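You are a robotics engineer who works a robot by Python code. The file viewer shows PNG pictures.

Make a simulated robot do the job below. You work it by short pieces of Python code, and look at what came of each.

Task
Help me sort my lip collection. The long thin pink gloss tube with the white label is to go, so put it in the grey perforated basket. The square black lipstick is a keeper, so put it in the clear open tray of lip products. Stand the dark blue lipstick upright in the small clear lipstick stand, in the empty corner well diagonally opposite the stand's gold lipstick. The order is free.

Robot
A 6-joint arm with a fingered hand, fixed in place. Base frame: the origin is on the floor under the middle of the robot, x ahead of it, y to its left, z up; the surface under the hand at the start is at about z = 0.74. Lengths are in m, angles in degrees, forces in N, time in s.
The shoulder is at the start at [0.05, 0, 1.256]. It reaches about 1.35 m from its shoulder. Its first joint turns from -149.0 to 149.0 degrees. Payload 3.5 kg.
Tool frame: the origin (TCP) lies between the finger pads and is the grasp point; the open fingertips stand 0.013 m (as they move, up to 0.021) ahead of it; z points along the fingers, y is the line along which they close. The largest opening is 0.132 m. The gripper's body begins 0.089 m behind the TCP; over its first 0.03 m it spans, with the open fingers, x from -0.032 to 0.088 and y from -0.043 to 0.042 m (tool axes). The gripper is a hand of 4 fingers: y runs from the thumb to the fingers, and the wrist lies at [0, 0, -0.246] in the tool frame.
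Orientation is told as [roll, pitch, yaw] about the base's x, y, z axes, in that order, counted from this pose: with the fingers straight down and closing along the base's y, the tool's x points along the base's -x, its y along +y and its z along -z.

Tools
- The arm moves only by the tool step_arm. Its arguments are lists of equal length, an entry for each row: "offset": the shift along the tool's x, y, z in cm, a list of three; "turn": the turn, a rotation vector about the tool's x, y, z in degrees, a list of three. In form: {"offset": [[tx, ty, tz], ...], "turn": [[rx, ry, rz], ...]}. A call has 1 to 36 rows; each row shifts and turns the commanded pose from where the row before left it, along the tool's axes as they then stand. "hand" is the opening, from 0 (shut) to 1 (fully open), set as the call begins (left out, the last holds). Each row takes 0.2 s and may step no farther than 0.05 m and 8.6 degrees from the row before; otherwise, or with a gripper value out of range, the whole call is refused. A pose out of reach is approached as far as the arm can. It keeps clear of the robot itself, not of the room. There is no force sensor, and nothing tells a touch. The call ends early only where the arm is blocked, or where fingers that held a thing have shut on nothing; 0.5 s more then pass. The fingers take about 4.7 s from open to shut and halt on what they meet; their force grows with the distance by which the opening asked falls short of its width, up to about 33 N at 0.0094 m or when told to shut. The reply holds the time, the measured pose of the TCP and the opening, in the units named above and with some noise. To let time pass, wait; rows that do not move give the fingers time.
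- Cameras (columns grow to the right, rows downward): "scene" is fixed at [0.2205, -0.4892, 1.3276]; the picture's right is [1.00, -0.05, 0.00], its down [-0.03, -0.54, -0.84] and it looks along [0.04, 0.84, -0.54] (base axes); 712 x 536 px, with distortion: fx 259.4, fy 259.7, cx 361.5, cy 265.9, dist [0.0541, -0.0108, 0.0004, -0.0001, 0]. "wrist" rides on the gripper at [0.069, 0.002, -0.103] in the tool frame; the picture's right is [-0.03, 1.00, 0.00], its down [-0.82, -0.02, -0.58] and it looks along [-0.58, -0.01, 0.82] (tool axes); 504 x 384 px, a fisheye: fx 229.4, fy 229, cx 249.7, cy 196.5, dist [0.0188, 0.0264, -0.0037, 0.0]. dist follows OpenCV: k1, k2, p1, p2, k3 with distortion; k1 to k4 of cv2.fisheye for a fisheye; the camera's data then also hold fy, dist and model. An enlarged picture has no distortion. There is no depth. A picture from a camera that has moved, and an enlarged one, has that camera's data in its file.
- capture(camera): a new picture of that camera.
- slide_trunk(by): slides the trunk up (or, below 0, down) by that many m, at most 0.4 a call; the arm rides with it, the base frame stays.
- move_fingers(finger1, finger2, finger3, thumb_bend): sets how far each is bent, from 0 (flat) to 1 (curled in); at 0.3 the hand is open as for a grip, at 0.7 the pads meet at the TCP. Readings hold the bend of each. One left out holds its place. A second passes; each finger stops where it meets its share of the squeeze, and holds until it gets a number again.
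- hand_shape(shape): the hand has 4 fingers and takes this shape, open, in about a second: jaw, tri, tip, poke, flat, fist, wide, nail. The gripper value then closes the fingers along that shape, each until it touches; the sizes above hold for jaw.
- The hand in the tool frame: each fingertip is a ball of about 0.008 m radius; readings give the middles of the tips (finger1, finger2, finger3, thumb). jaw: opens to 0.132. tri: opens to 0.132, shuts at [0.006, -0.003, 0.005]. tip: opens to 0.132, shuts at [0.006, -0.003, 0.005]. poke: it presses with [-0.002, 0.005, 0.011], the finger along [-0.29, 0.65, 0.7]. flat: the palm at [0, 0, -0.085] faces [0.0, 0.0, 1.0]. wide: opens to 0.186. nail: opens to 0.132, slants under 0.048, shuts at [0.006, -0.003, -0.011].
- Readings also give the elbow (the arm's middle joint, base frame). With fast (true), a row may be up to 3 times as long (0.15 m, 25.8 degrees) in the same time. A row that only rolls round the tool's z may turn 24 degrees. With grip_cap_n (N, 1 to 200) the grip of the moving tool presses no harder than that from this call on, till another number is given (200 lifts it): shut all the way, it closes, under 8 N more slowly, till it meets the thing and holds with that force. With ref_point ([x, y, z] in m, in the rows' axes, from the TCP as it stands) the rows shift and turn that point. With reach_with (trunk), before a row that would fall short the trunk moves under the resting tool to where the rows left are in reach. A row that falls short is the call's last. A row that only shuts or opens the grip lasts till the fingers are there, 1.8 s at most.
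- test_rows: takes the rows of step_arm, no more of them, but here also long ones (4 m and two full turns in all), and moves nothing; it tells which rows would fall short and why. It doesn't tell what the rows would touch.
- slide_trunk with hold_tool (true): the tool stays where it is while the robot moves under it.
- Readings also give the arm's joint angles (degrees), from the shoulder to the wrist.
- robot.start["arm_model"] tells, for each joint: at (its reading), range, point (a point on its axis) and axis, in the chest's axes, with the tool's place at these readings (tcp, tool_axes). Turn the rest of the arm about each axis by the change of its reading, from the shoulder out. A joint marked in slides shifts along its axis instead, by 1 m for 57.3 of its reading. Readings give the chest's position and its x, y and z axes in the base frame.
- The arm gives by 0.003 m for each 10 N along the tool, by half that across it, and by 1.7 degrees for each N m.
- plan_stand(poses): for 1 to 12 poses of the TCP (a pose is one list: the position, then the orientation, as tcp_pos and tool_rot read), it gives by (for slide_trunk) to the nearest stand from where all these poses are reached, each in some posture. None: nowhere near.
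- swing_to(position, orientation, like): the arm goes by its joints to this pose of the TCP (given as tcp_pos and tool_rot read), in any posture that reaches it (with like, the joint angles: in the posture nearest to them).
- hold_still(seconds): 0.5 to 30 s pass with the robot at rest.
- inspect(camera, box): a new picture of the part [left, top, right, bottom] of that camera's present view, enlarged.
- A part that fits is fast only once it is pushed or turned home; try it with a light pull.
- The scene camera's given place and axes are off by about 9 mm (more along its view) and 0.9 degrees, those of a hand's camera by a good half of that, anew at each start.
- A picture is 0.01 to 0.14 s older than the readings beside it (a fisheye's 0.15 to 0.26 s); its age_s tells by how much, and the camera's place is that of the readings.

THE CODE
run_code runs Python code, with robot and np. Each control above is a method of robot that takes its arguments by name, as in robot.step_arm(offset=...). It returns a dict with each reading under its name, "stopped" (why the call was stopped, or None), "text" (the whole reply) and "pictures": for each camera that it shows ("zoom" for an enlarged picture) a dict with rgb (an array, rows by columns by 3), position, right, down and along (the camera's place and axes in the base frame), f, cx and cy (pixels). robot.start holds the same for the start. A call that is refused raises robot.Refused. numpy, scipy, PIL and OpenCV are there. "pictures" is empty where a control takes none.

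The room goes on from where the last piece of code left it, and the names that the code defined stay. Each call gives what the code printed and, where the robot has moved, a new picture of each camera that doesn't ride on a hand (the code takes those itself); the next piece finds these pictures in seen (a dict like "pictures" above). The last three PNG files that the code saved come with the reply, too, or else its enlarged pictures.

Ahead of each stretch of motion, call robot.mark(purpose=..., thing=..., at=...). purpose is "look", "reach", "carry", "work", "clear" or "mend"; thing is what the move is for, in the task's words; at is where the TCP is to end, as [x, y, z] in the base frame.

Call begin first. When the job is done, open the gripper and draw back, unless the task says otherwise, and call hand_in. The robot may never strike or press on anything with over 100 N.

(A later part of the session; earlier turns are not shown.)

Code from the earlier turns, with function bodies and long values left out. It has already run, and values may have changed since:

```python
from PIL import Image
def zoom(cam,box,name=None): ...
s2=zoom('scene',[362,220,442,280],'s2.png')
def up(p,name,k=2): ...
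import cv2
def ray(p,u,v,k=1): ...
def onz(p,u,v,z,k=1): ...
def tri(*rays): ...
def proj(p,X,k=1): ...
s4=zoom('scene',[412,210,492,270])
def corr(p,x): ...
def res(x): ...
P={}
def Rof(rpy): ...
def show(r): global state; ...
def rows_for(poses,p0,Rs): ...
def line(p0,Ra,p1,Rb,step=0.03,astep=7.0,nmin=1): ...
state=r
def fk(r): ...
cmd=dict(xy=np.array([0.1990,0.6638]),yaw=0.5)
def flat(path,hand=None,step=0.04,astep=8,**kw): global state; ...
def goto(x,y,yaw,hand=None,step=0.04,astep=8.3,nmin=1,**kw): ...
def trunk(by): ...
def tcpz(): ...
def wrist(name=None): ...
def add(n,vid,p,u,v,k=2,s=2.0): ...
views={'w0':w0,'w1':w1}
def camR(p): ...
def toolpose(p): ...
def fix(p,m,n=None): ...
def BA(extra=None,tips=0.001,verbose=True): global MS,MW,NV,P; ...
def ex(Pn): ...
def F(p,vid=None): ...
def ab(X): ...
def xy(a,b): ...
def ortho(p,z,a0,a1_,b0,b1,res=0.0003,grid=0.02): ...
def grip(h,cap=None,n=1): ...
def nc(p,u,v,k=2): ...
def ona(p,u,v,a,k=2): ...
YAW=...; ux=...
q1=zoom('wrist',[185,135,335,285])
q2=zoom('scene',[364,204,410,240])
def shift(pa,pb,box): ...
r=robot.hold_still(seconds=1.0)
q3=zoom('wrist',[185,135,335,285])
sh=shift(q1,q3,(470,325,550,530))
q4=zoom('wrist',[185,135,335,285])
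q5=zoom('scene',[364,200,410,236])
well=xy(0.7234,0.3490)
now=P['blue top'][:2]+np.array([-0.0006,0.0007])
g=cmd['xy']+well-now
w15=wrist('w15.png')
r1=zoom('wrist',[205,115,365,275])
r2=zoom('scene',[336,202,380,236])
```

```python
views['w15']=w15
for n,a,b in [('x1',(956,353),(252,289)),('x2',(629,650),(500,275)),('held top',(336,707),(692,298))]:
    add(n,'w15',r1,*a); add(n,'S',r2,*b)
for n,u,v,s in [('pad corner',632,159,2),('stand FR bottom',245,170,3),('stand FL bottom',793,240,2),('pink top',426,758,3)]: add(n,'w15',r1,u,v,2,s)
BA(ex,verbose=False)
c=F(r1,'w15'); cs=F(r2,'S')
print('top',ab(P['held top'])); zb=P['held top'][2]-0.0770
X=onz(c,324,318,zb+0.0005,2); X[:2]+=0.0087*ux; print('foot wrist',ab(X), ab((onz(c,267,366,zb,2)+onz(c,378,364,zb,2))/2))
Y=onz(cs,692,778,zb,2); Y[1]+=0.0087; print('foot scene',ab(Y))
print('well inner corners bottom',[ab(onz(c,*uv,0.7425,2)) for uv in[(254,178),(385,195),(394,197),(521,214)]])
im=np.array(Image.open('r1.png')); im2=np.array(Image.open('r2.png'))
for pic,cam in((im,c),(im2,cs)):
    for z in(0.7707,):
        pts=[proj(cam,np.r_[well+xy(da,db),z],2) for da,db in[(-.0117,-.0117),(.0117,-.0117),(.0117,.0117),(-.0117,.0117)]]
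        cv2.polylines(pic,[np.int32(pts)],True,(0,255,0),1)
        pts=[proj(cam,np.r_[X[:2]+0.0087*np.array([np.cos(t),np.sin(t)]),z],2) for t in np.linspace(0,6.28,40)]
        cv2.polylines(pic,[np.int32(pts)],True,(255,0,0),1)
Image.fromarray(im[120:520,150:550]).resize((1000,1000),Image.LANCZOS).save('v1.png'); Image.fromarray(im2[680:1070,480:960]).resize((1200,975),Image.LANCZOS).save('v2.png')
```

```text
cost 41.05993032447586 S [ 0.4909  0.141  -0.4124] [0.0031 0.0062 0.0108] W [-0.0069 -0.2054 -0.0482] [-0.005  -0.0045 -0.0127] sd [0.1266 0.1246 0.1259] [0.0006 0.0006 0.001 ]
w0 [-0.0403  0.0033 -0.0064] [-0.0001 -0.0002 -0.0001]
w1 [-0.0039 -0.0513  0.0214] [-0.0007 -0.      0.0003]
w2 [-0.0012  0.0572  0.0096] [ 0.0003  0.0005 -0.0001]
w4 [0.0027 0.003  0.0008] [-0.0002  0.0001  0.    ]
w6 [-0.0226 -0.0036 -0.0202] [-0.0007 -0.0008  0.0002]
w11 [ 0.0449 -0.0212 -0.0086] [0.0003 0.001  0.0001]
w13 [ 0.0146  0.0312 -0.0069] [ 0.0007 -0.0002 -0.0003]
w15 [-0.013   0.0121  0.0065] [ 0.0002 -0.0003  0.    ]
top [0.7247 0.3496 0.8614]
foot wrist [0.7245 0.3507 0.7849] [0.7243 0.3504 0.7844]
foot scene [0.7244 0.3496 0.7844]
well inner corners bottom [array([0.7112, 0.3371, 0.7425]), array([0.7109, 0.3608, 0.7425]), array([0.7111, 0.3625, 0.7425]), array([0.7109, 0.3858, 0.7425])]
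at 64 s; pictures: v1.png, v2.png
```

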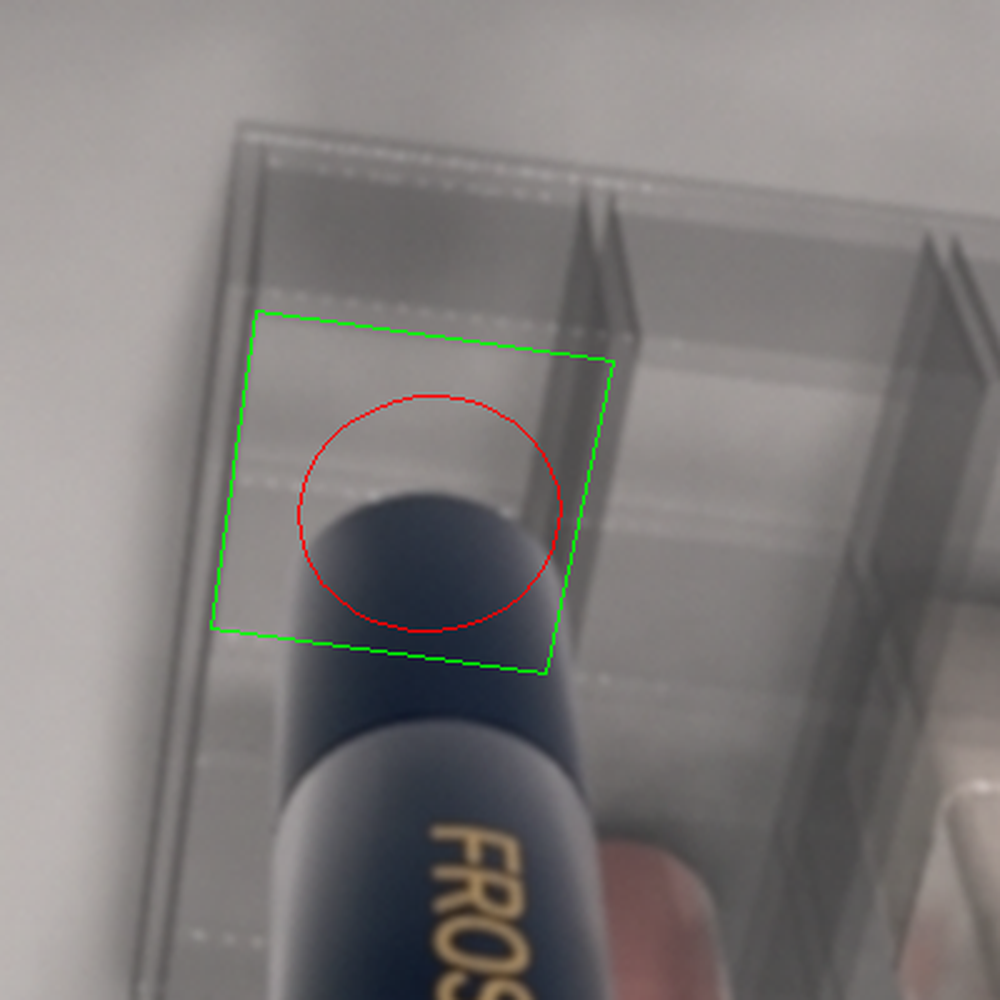

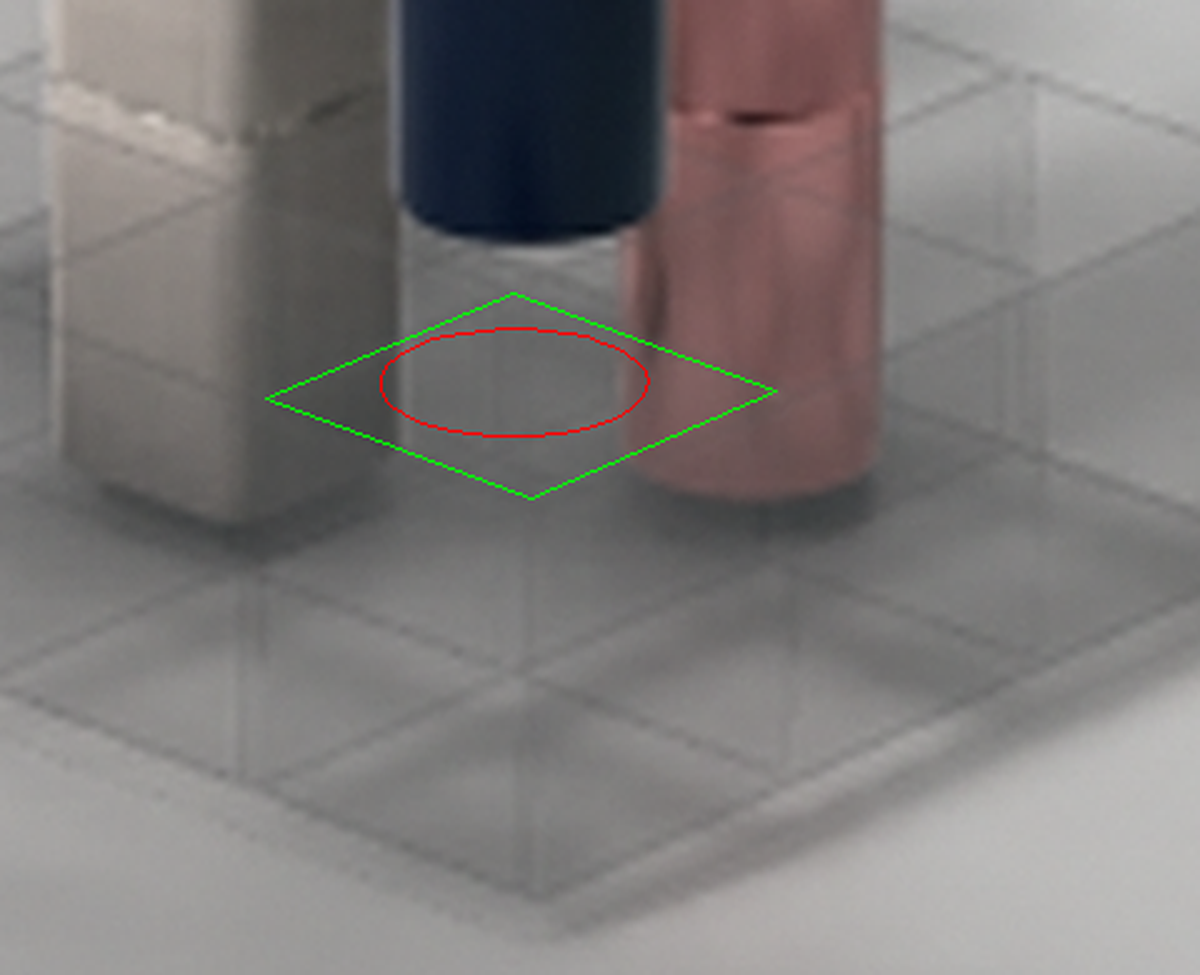

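```python
o,d=ray(cs,781,880,2); pf=o+d*(P['pink top'][1]-0.0085-o[1])/d[1]; print('pink foot',pf)
o,d=ray(cs,692,778,2); bf=o+d*(P['held top'][1]-0.0085-o[1])/d[1]; print('blue foot',bf)
g=cmd['xy']+xy(-0.0013,-0.0011)
goto(*g,YAW)
drop=bf[2]-pf[2]; print(drop)
trunk(-(min(drop,0.042)-0.0005))
w16=wrist()
t1=zoom('wrist',[205,115,365,275]); up(t1,'t1.png'); print(shift(r1,t1,(315,440,380,625)))
t2=zoom('scene',[336,202,380,236]); up(t2,'t2.png')
```

```text
pink foot [0.2818 0.803  0.7432]
blue foot [0.265  0.7511 0.7843]
{'stopped': None, 'clock': 64.0, 'tcp_pos': [0.2552, 0.7438, 0.8529], 'tool_rot': [0.0, 0.0, 54.8], 'grip_width': 0.0669, 'bend': [0.5, 0.64, 0.66, 0.5], 'fingertips': [[0.0172, 0.0414, 0.0047], [-0.0183, 0.0163, 0.0063], [-0.018, -0.014, 0.0043], [0.0172, -0.041, 0.0048]], 'joint angles': [-74.6, 0.0, 8.3, 8.3, 0.0, -90.0, -70.2], 'chest position': [0.0, 0.0006, 1.0988]}
0.041096098618425336
{'stopped': None, 'clock': 65.1, 'tcp_pos': [0.2542, 0.7438, 0.8113], 'tool_rot': [0.0, 0.0, 54.8], 'grip_width': 0.0669, 'bend': [0.5, 0.64, 0.66, 0.5], 'fingertips': [[0.0172, 0.0414, 0.0047], [-0.0181, 0.0176, 0.0064], [-0.018, -0.014, 0.0043], [0.0172, -0.041, 0.0048]], 'joint angles': [-74.6, 0.0, 8.3, 8.3, 0.0, -90.0, -70.1], 'chest position': [-0.0012, -0.0003, 1.0577]}
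(0.5, 3.0, 0.98)
at 65 s; pictures: scene, t1.png, t2.png
```

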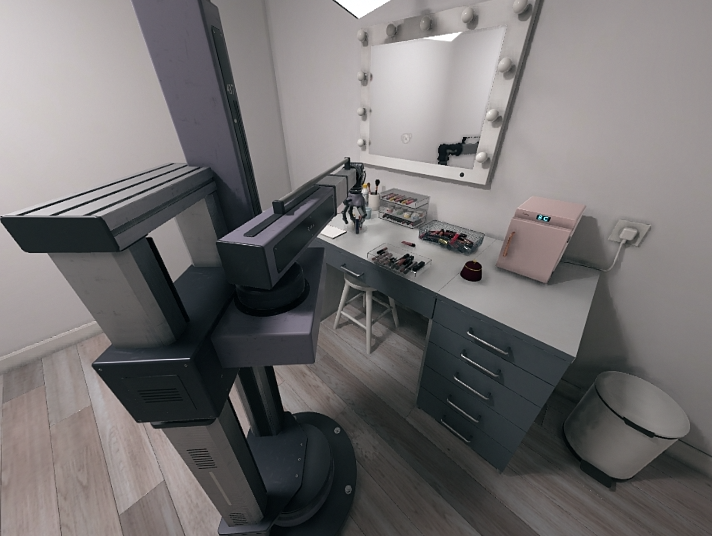

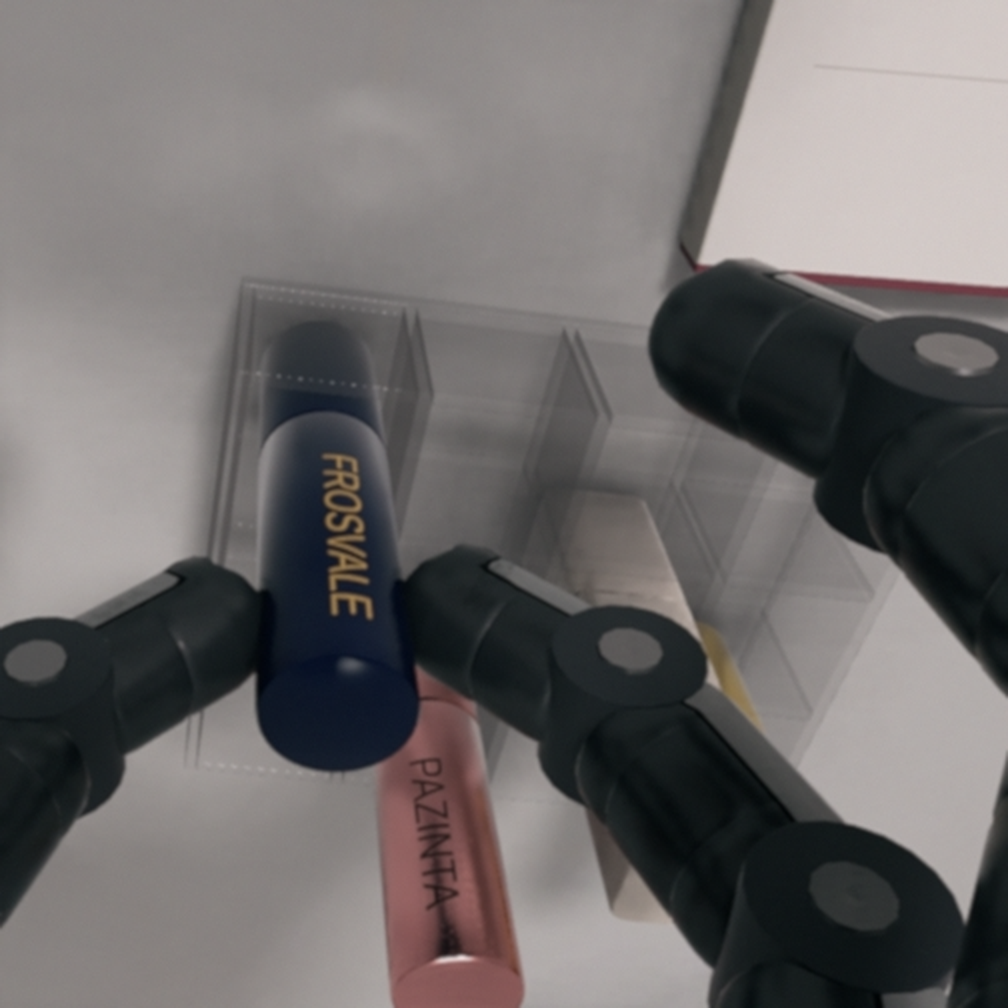

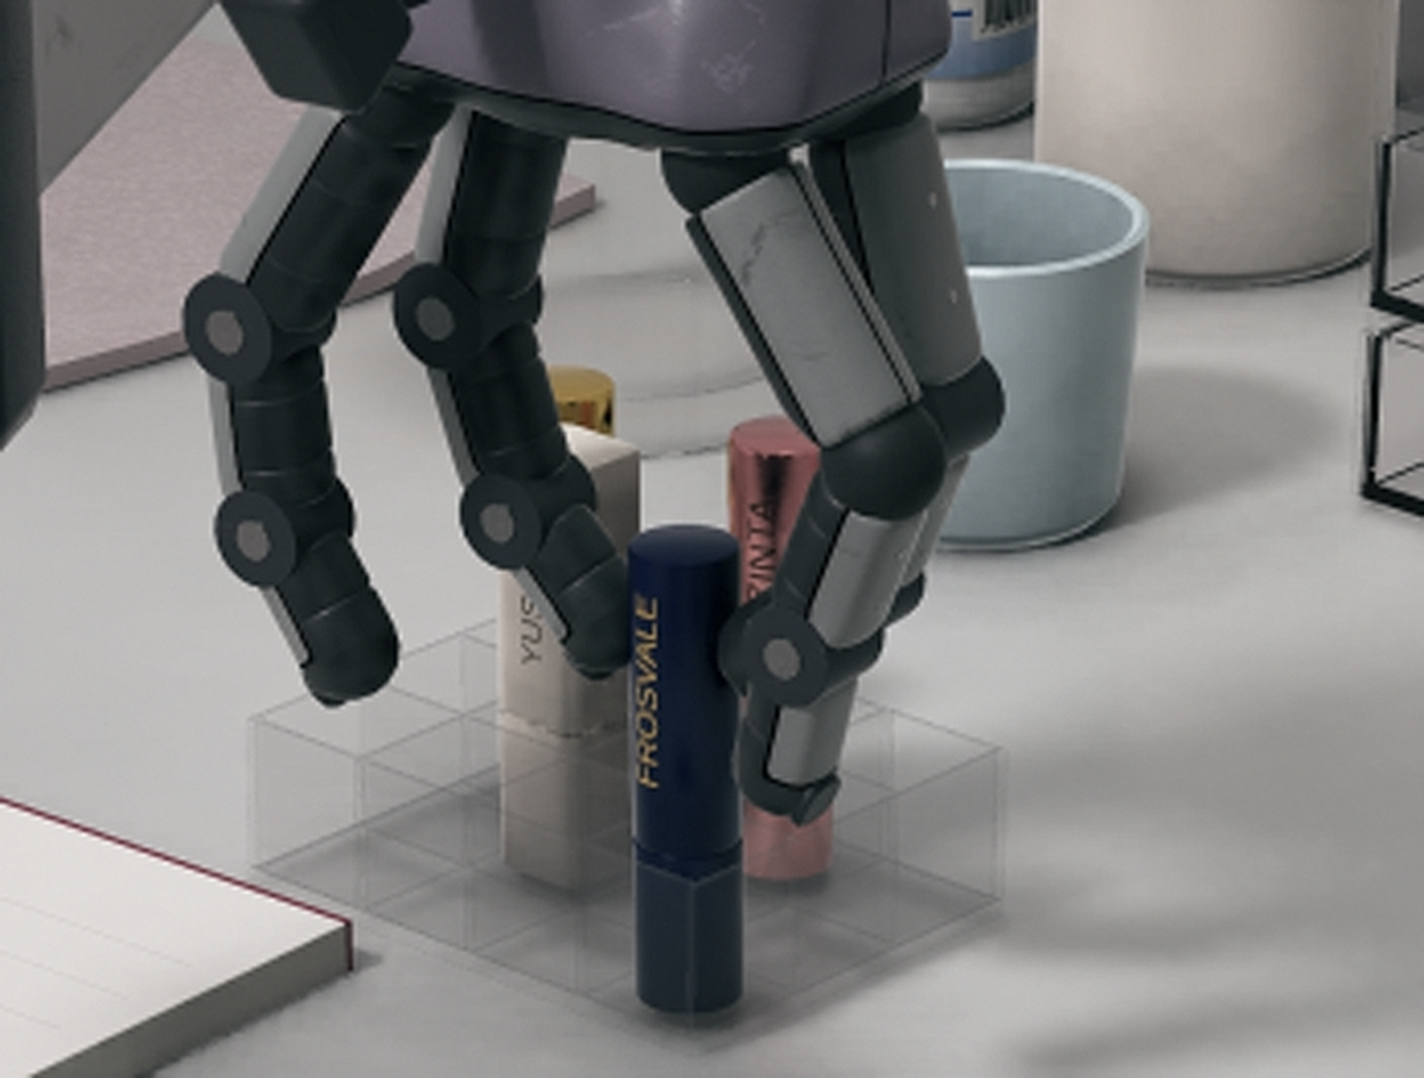

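```python
robot.mark(purpose="clear",thing="dark blue lipstick",at=[*g,0.97])
r=grip(0.55)
ft=np.array(r['fingertips'])
if ft[1,1]>0.025 and ft[2,1]<-0.025:
    r=trunk(0.16)
w17=wrist('w17.png')
u1=zoom('scene',[336,202,392,246]); up(u1,'u1.png')
u2=zoom('scene',[310,170,500,300]); up(u2,'u2.png')
```

```text
{'stopped': None, 'clock': 66.8, 'tcp_pos': [0.2541, 0.7438, 0.8114], 'tool_rot': [0.0, 0.0, 54.8], 'grip_width': 0.0731, 'bend': [0.48, 0.48, 0.48, 0.47], 'fingertips': [[0.0186, 0.0448, 0.0049], [-0.0173, 0.0442, 0.0053], [-0.0176, -0.044, 0.0041], [0.0179, -0.0451, 0.005]], 'joint angles': [-74.6, 0.0, 8.3, 8.3, 0.0, -90.0, -70.1], 'chest position': [-0.0012, -0.0003, 1.0577]}
{'stopped': None, 'clock': 69.0, 'tcp_pos': [0.2543, 0.7423, 0.971], 'tool_rot': [0.0, 0.0, 54.8], 'grip_width': 0.0731, 'bend': [0.48, 0.48, 0.48, 0.48], 'fingertips': [[0.0186, 0.0448, 0.0049], [-0.0173, 0.0442, 0.0053], [-0.0176, -0.044, 0.0041], [0.0179, -0.0451, 0.005]], 'joint angles': [-74.6, 0.0, 8.3, 8.3, 0.0, -90.0, -70.1], 'chest position': [-0.0003, -0.0002, 1.2176]}
at 69 s; pictures: scene, w17.png, u1.png, u2.png
```

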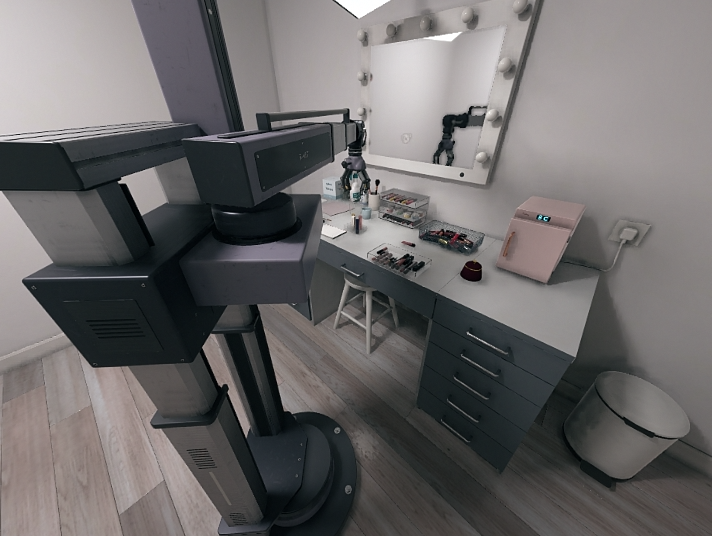

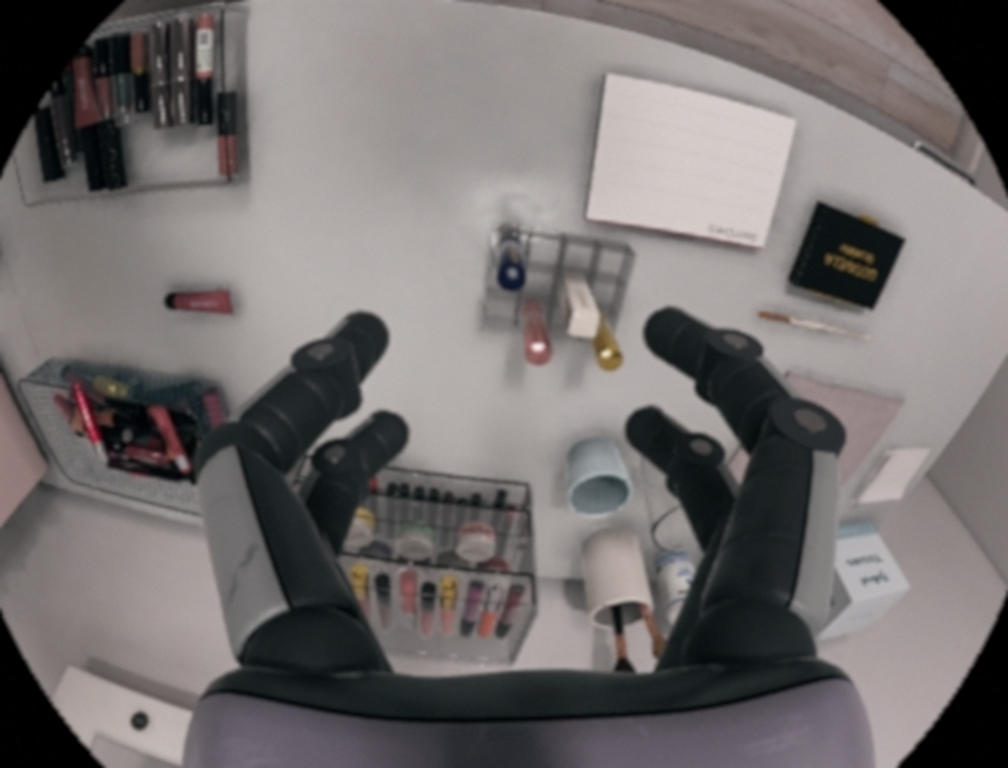

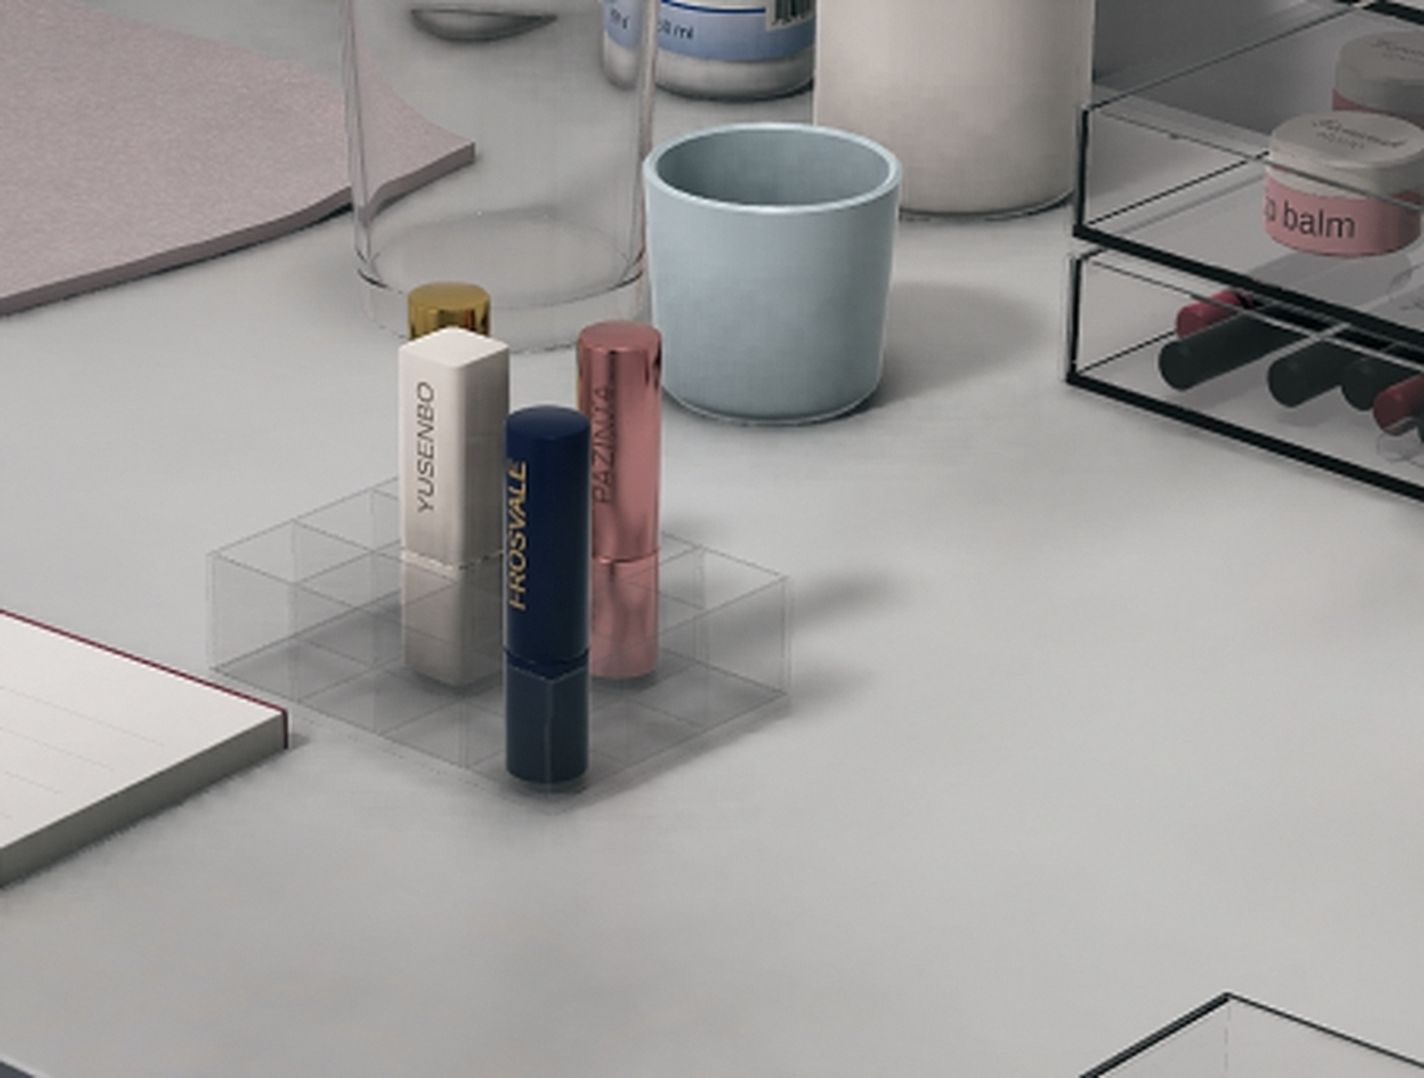

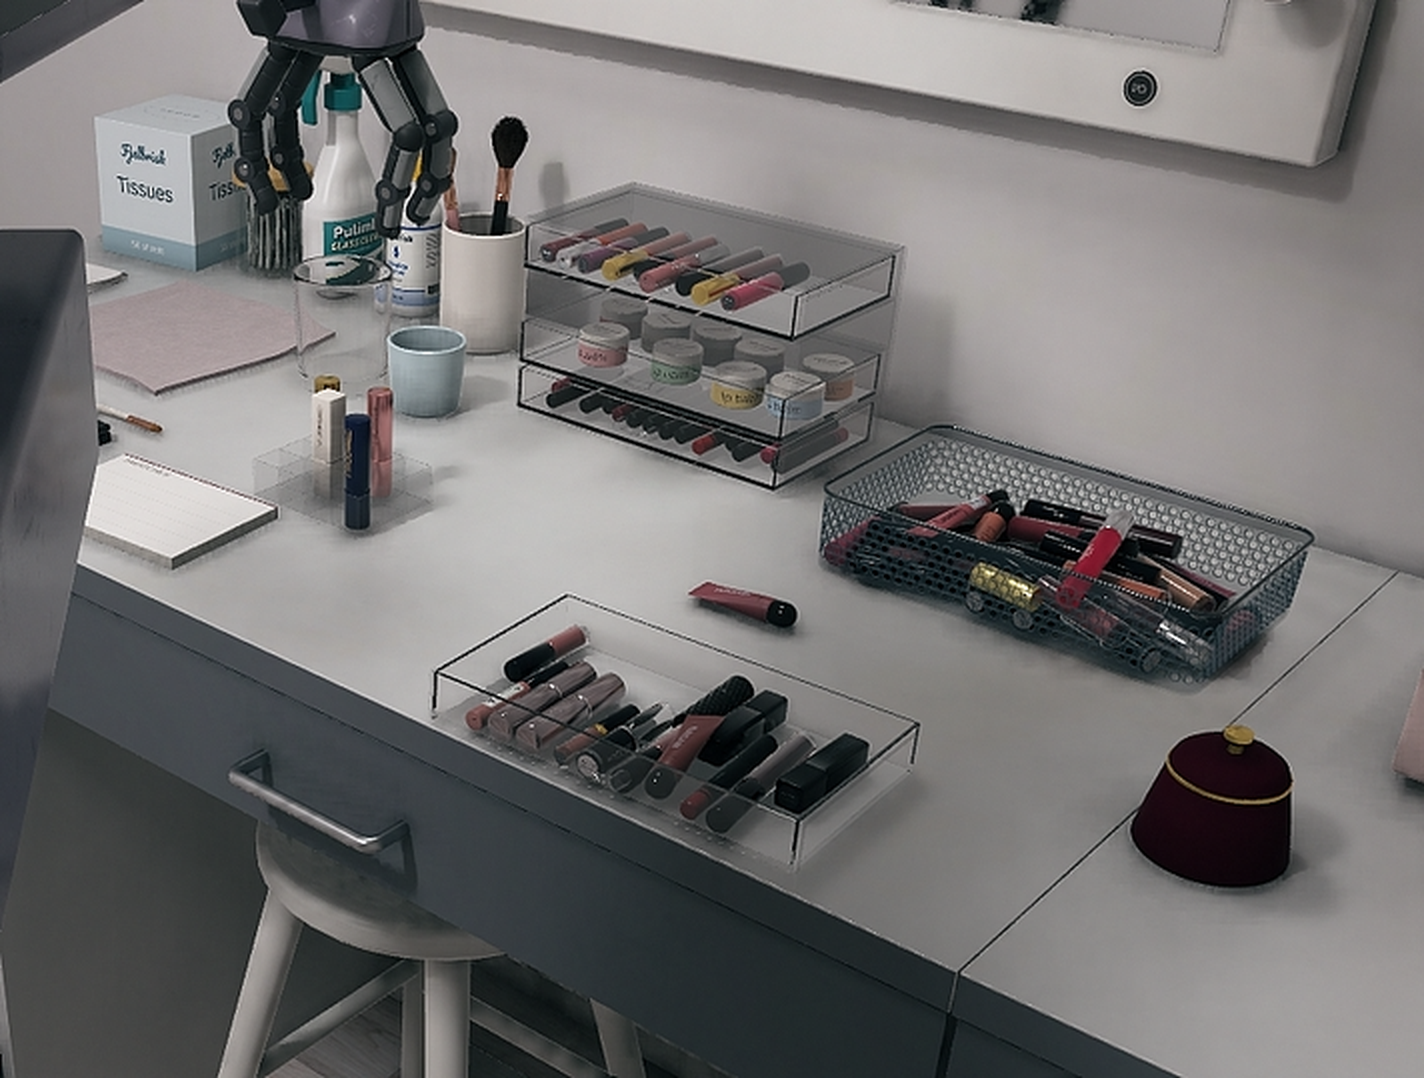

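```python
z1=zoom('scene',[362,220,442,280]); z2=zoom('scene',[412,210,492,270])
Image.fromarray(np.vstack([np.hstack([s2['rgb'],z1['rgb']]),np.hstack([s4['rgb'],z2['rgb']])])).save('cmp.png')
z3=zoom('wrist',[230,100,325,195]); up(z3,'z3.png')
```

```text
at 69 s; pictures: cmp.png, z3.png
```

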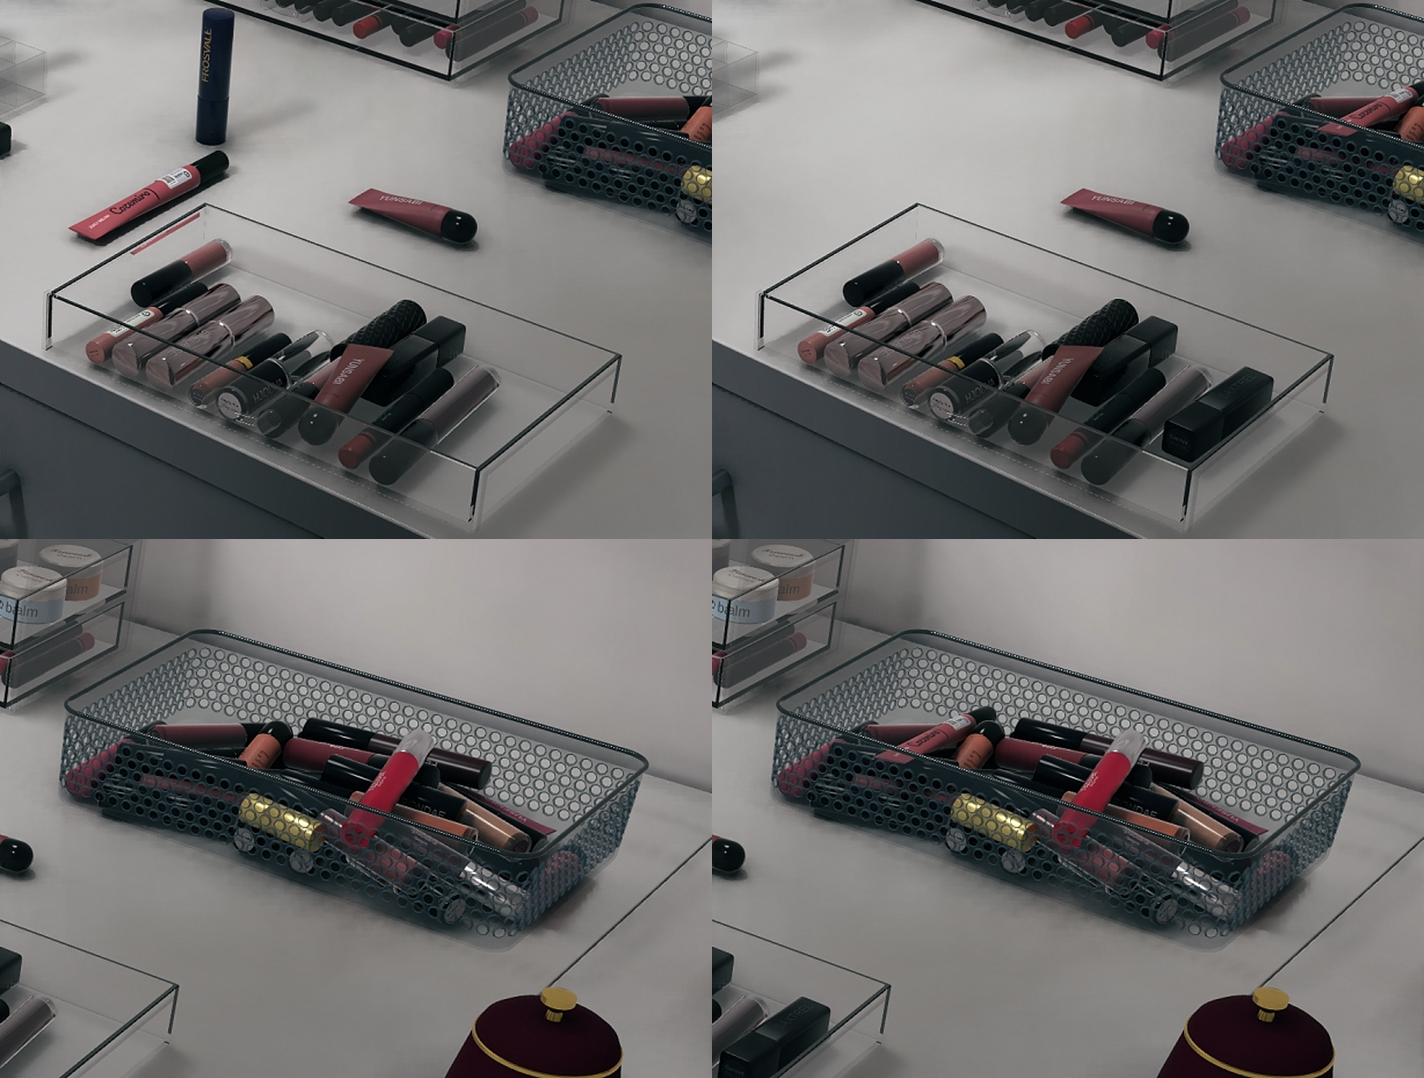

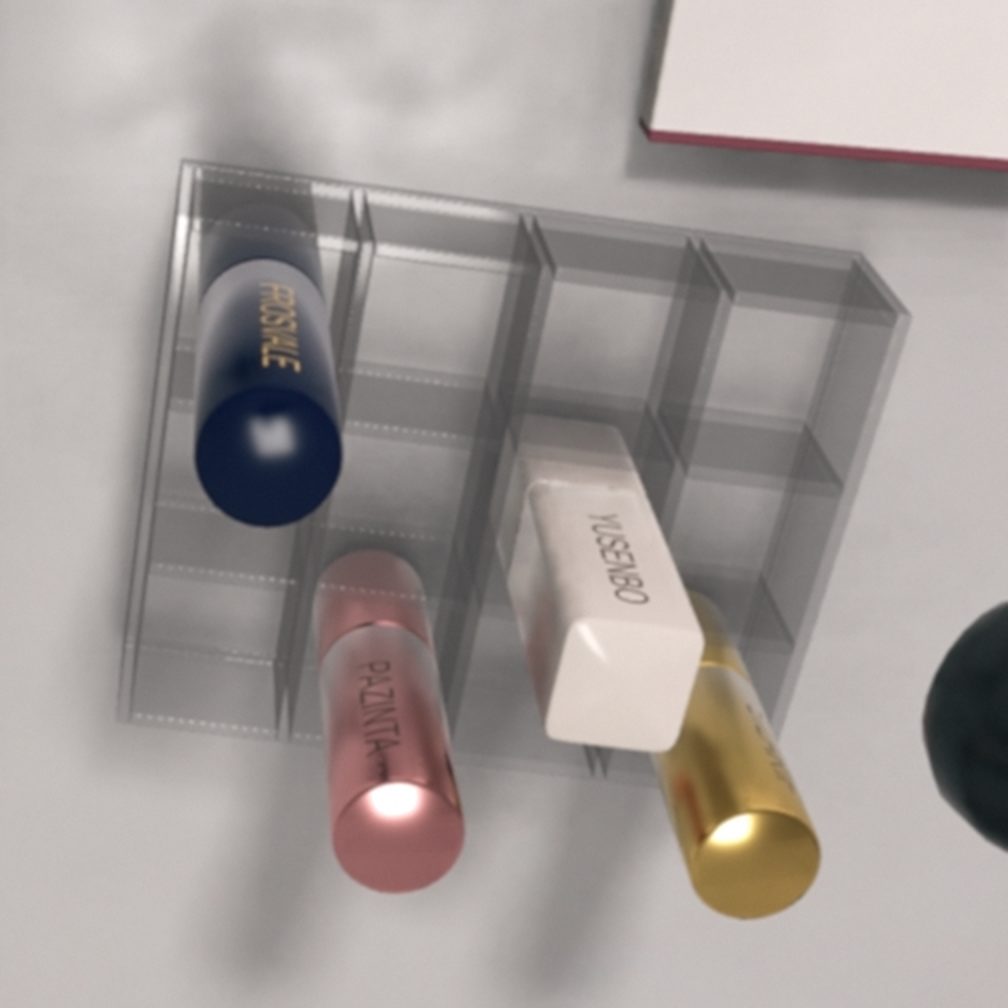

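Request:
hand_in()

```text
Handed in.
```

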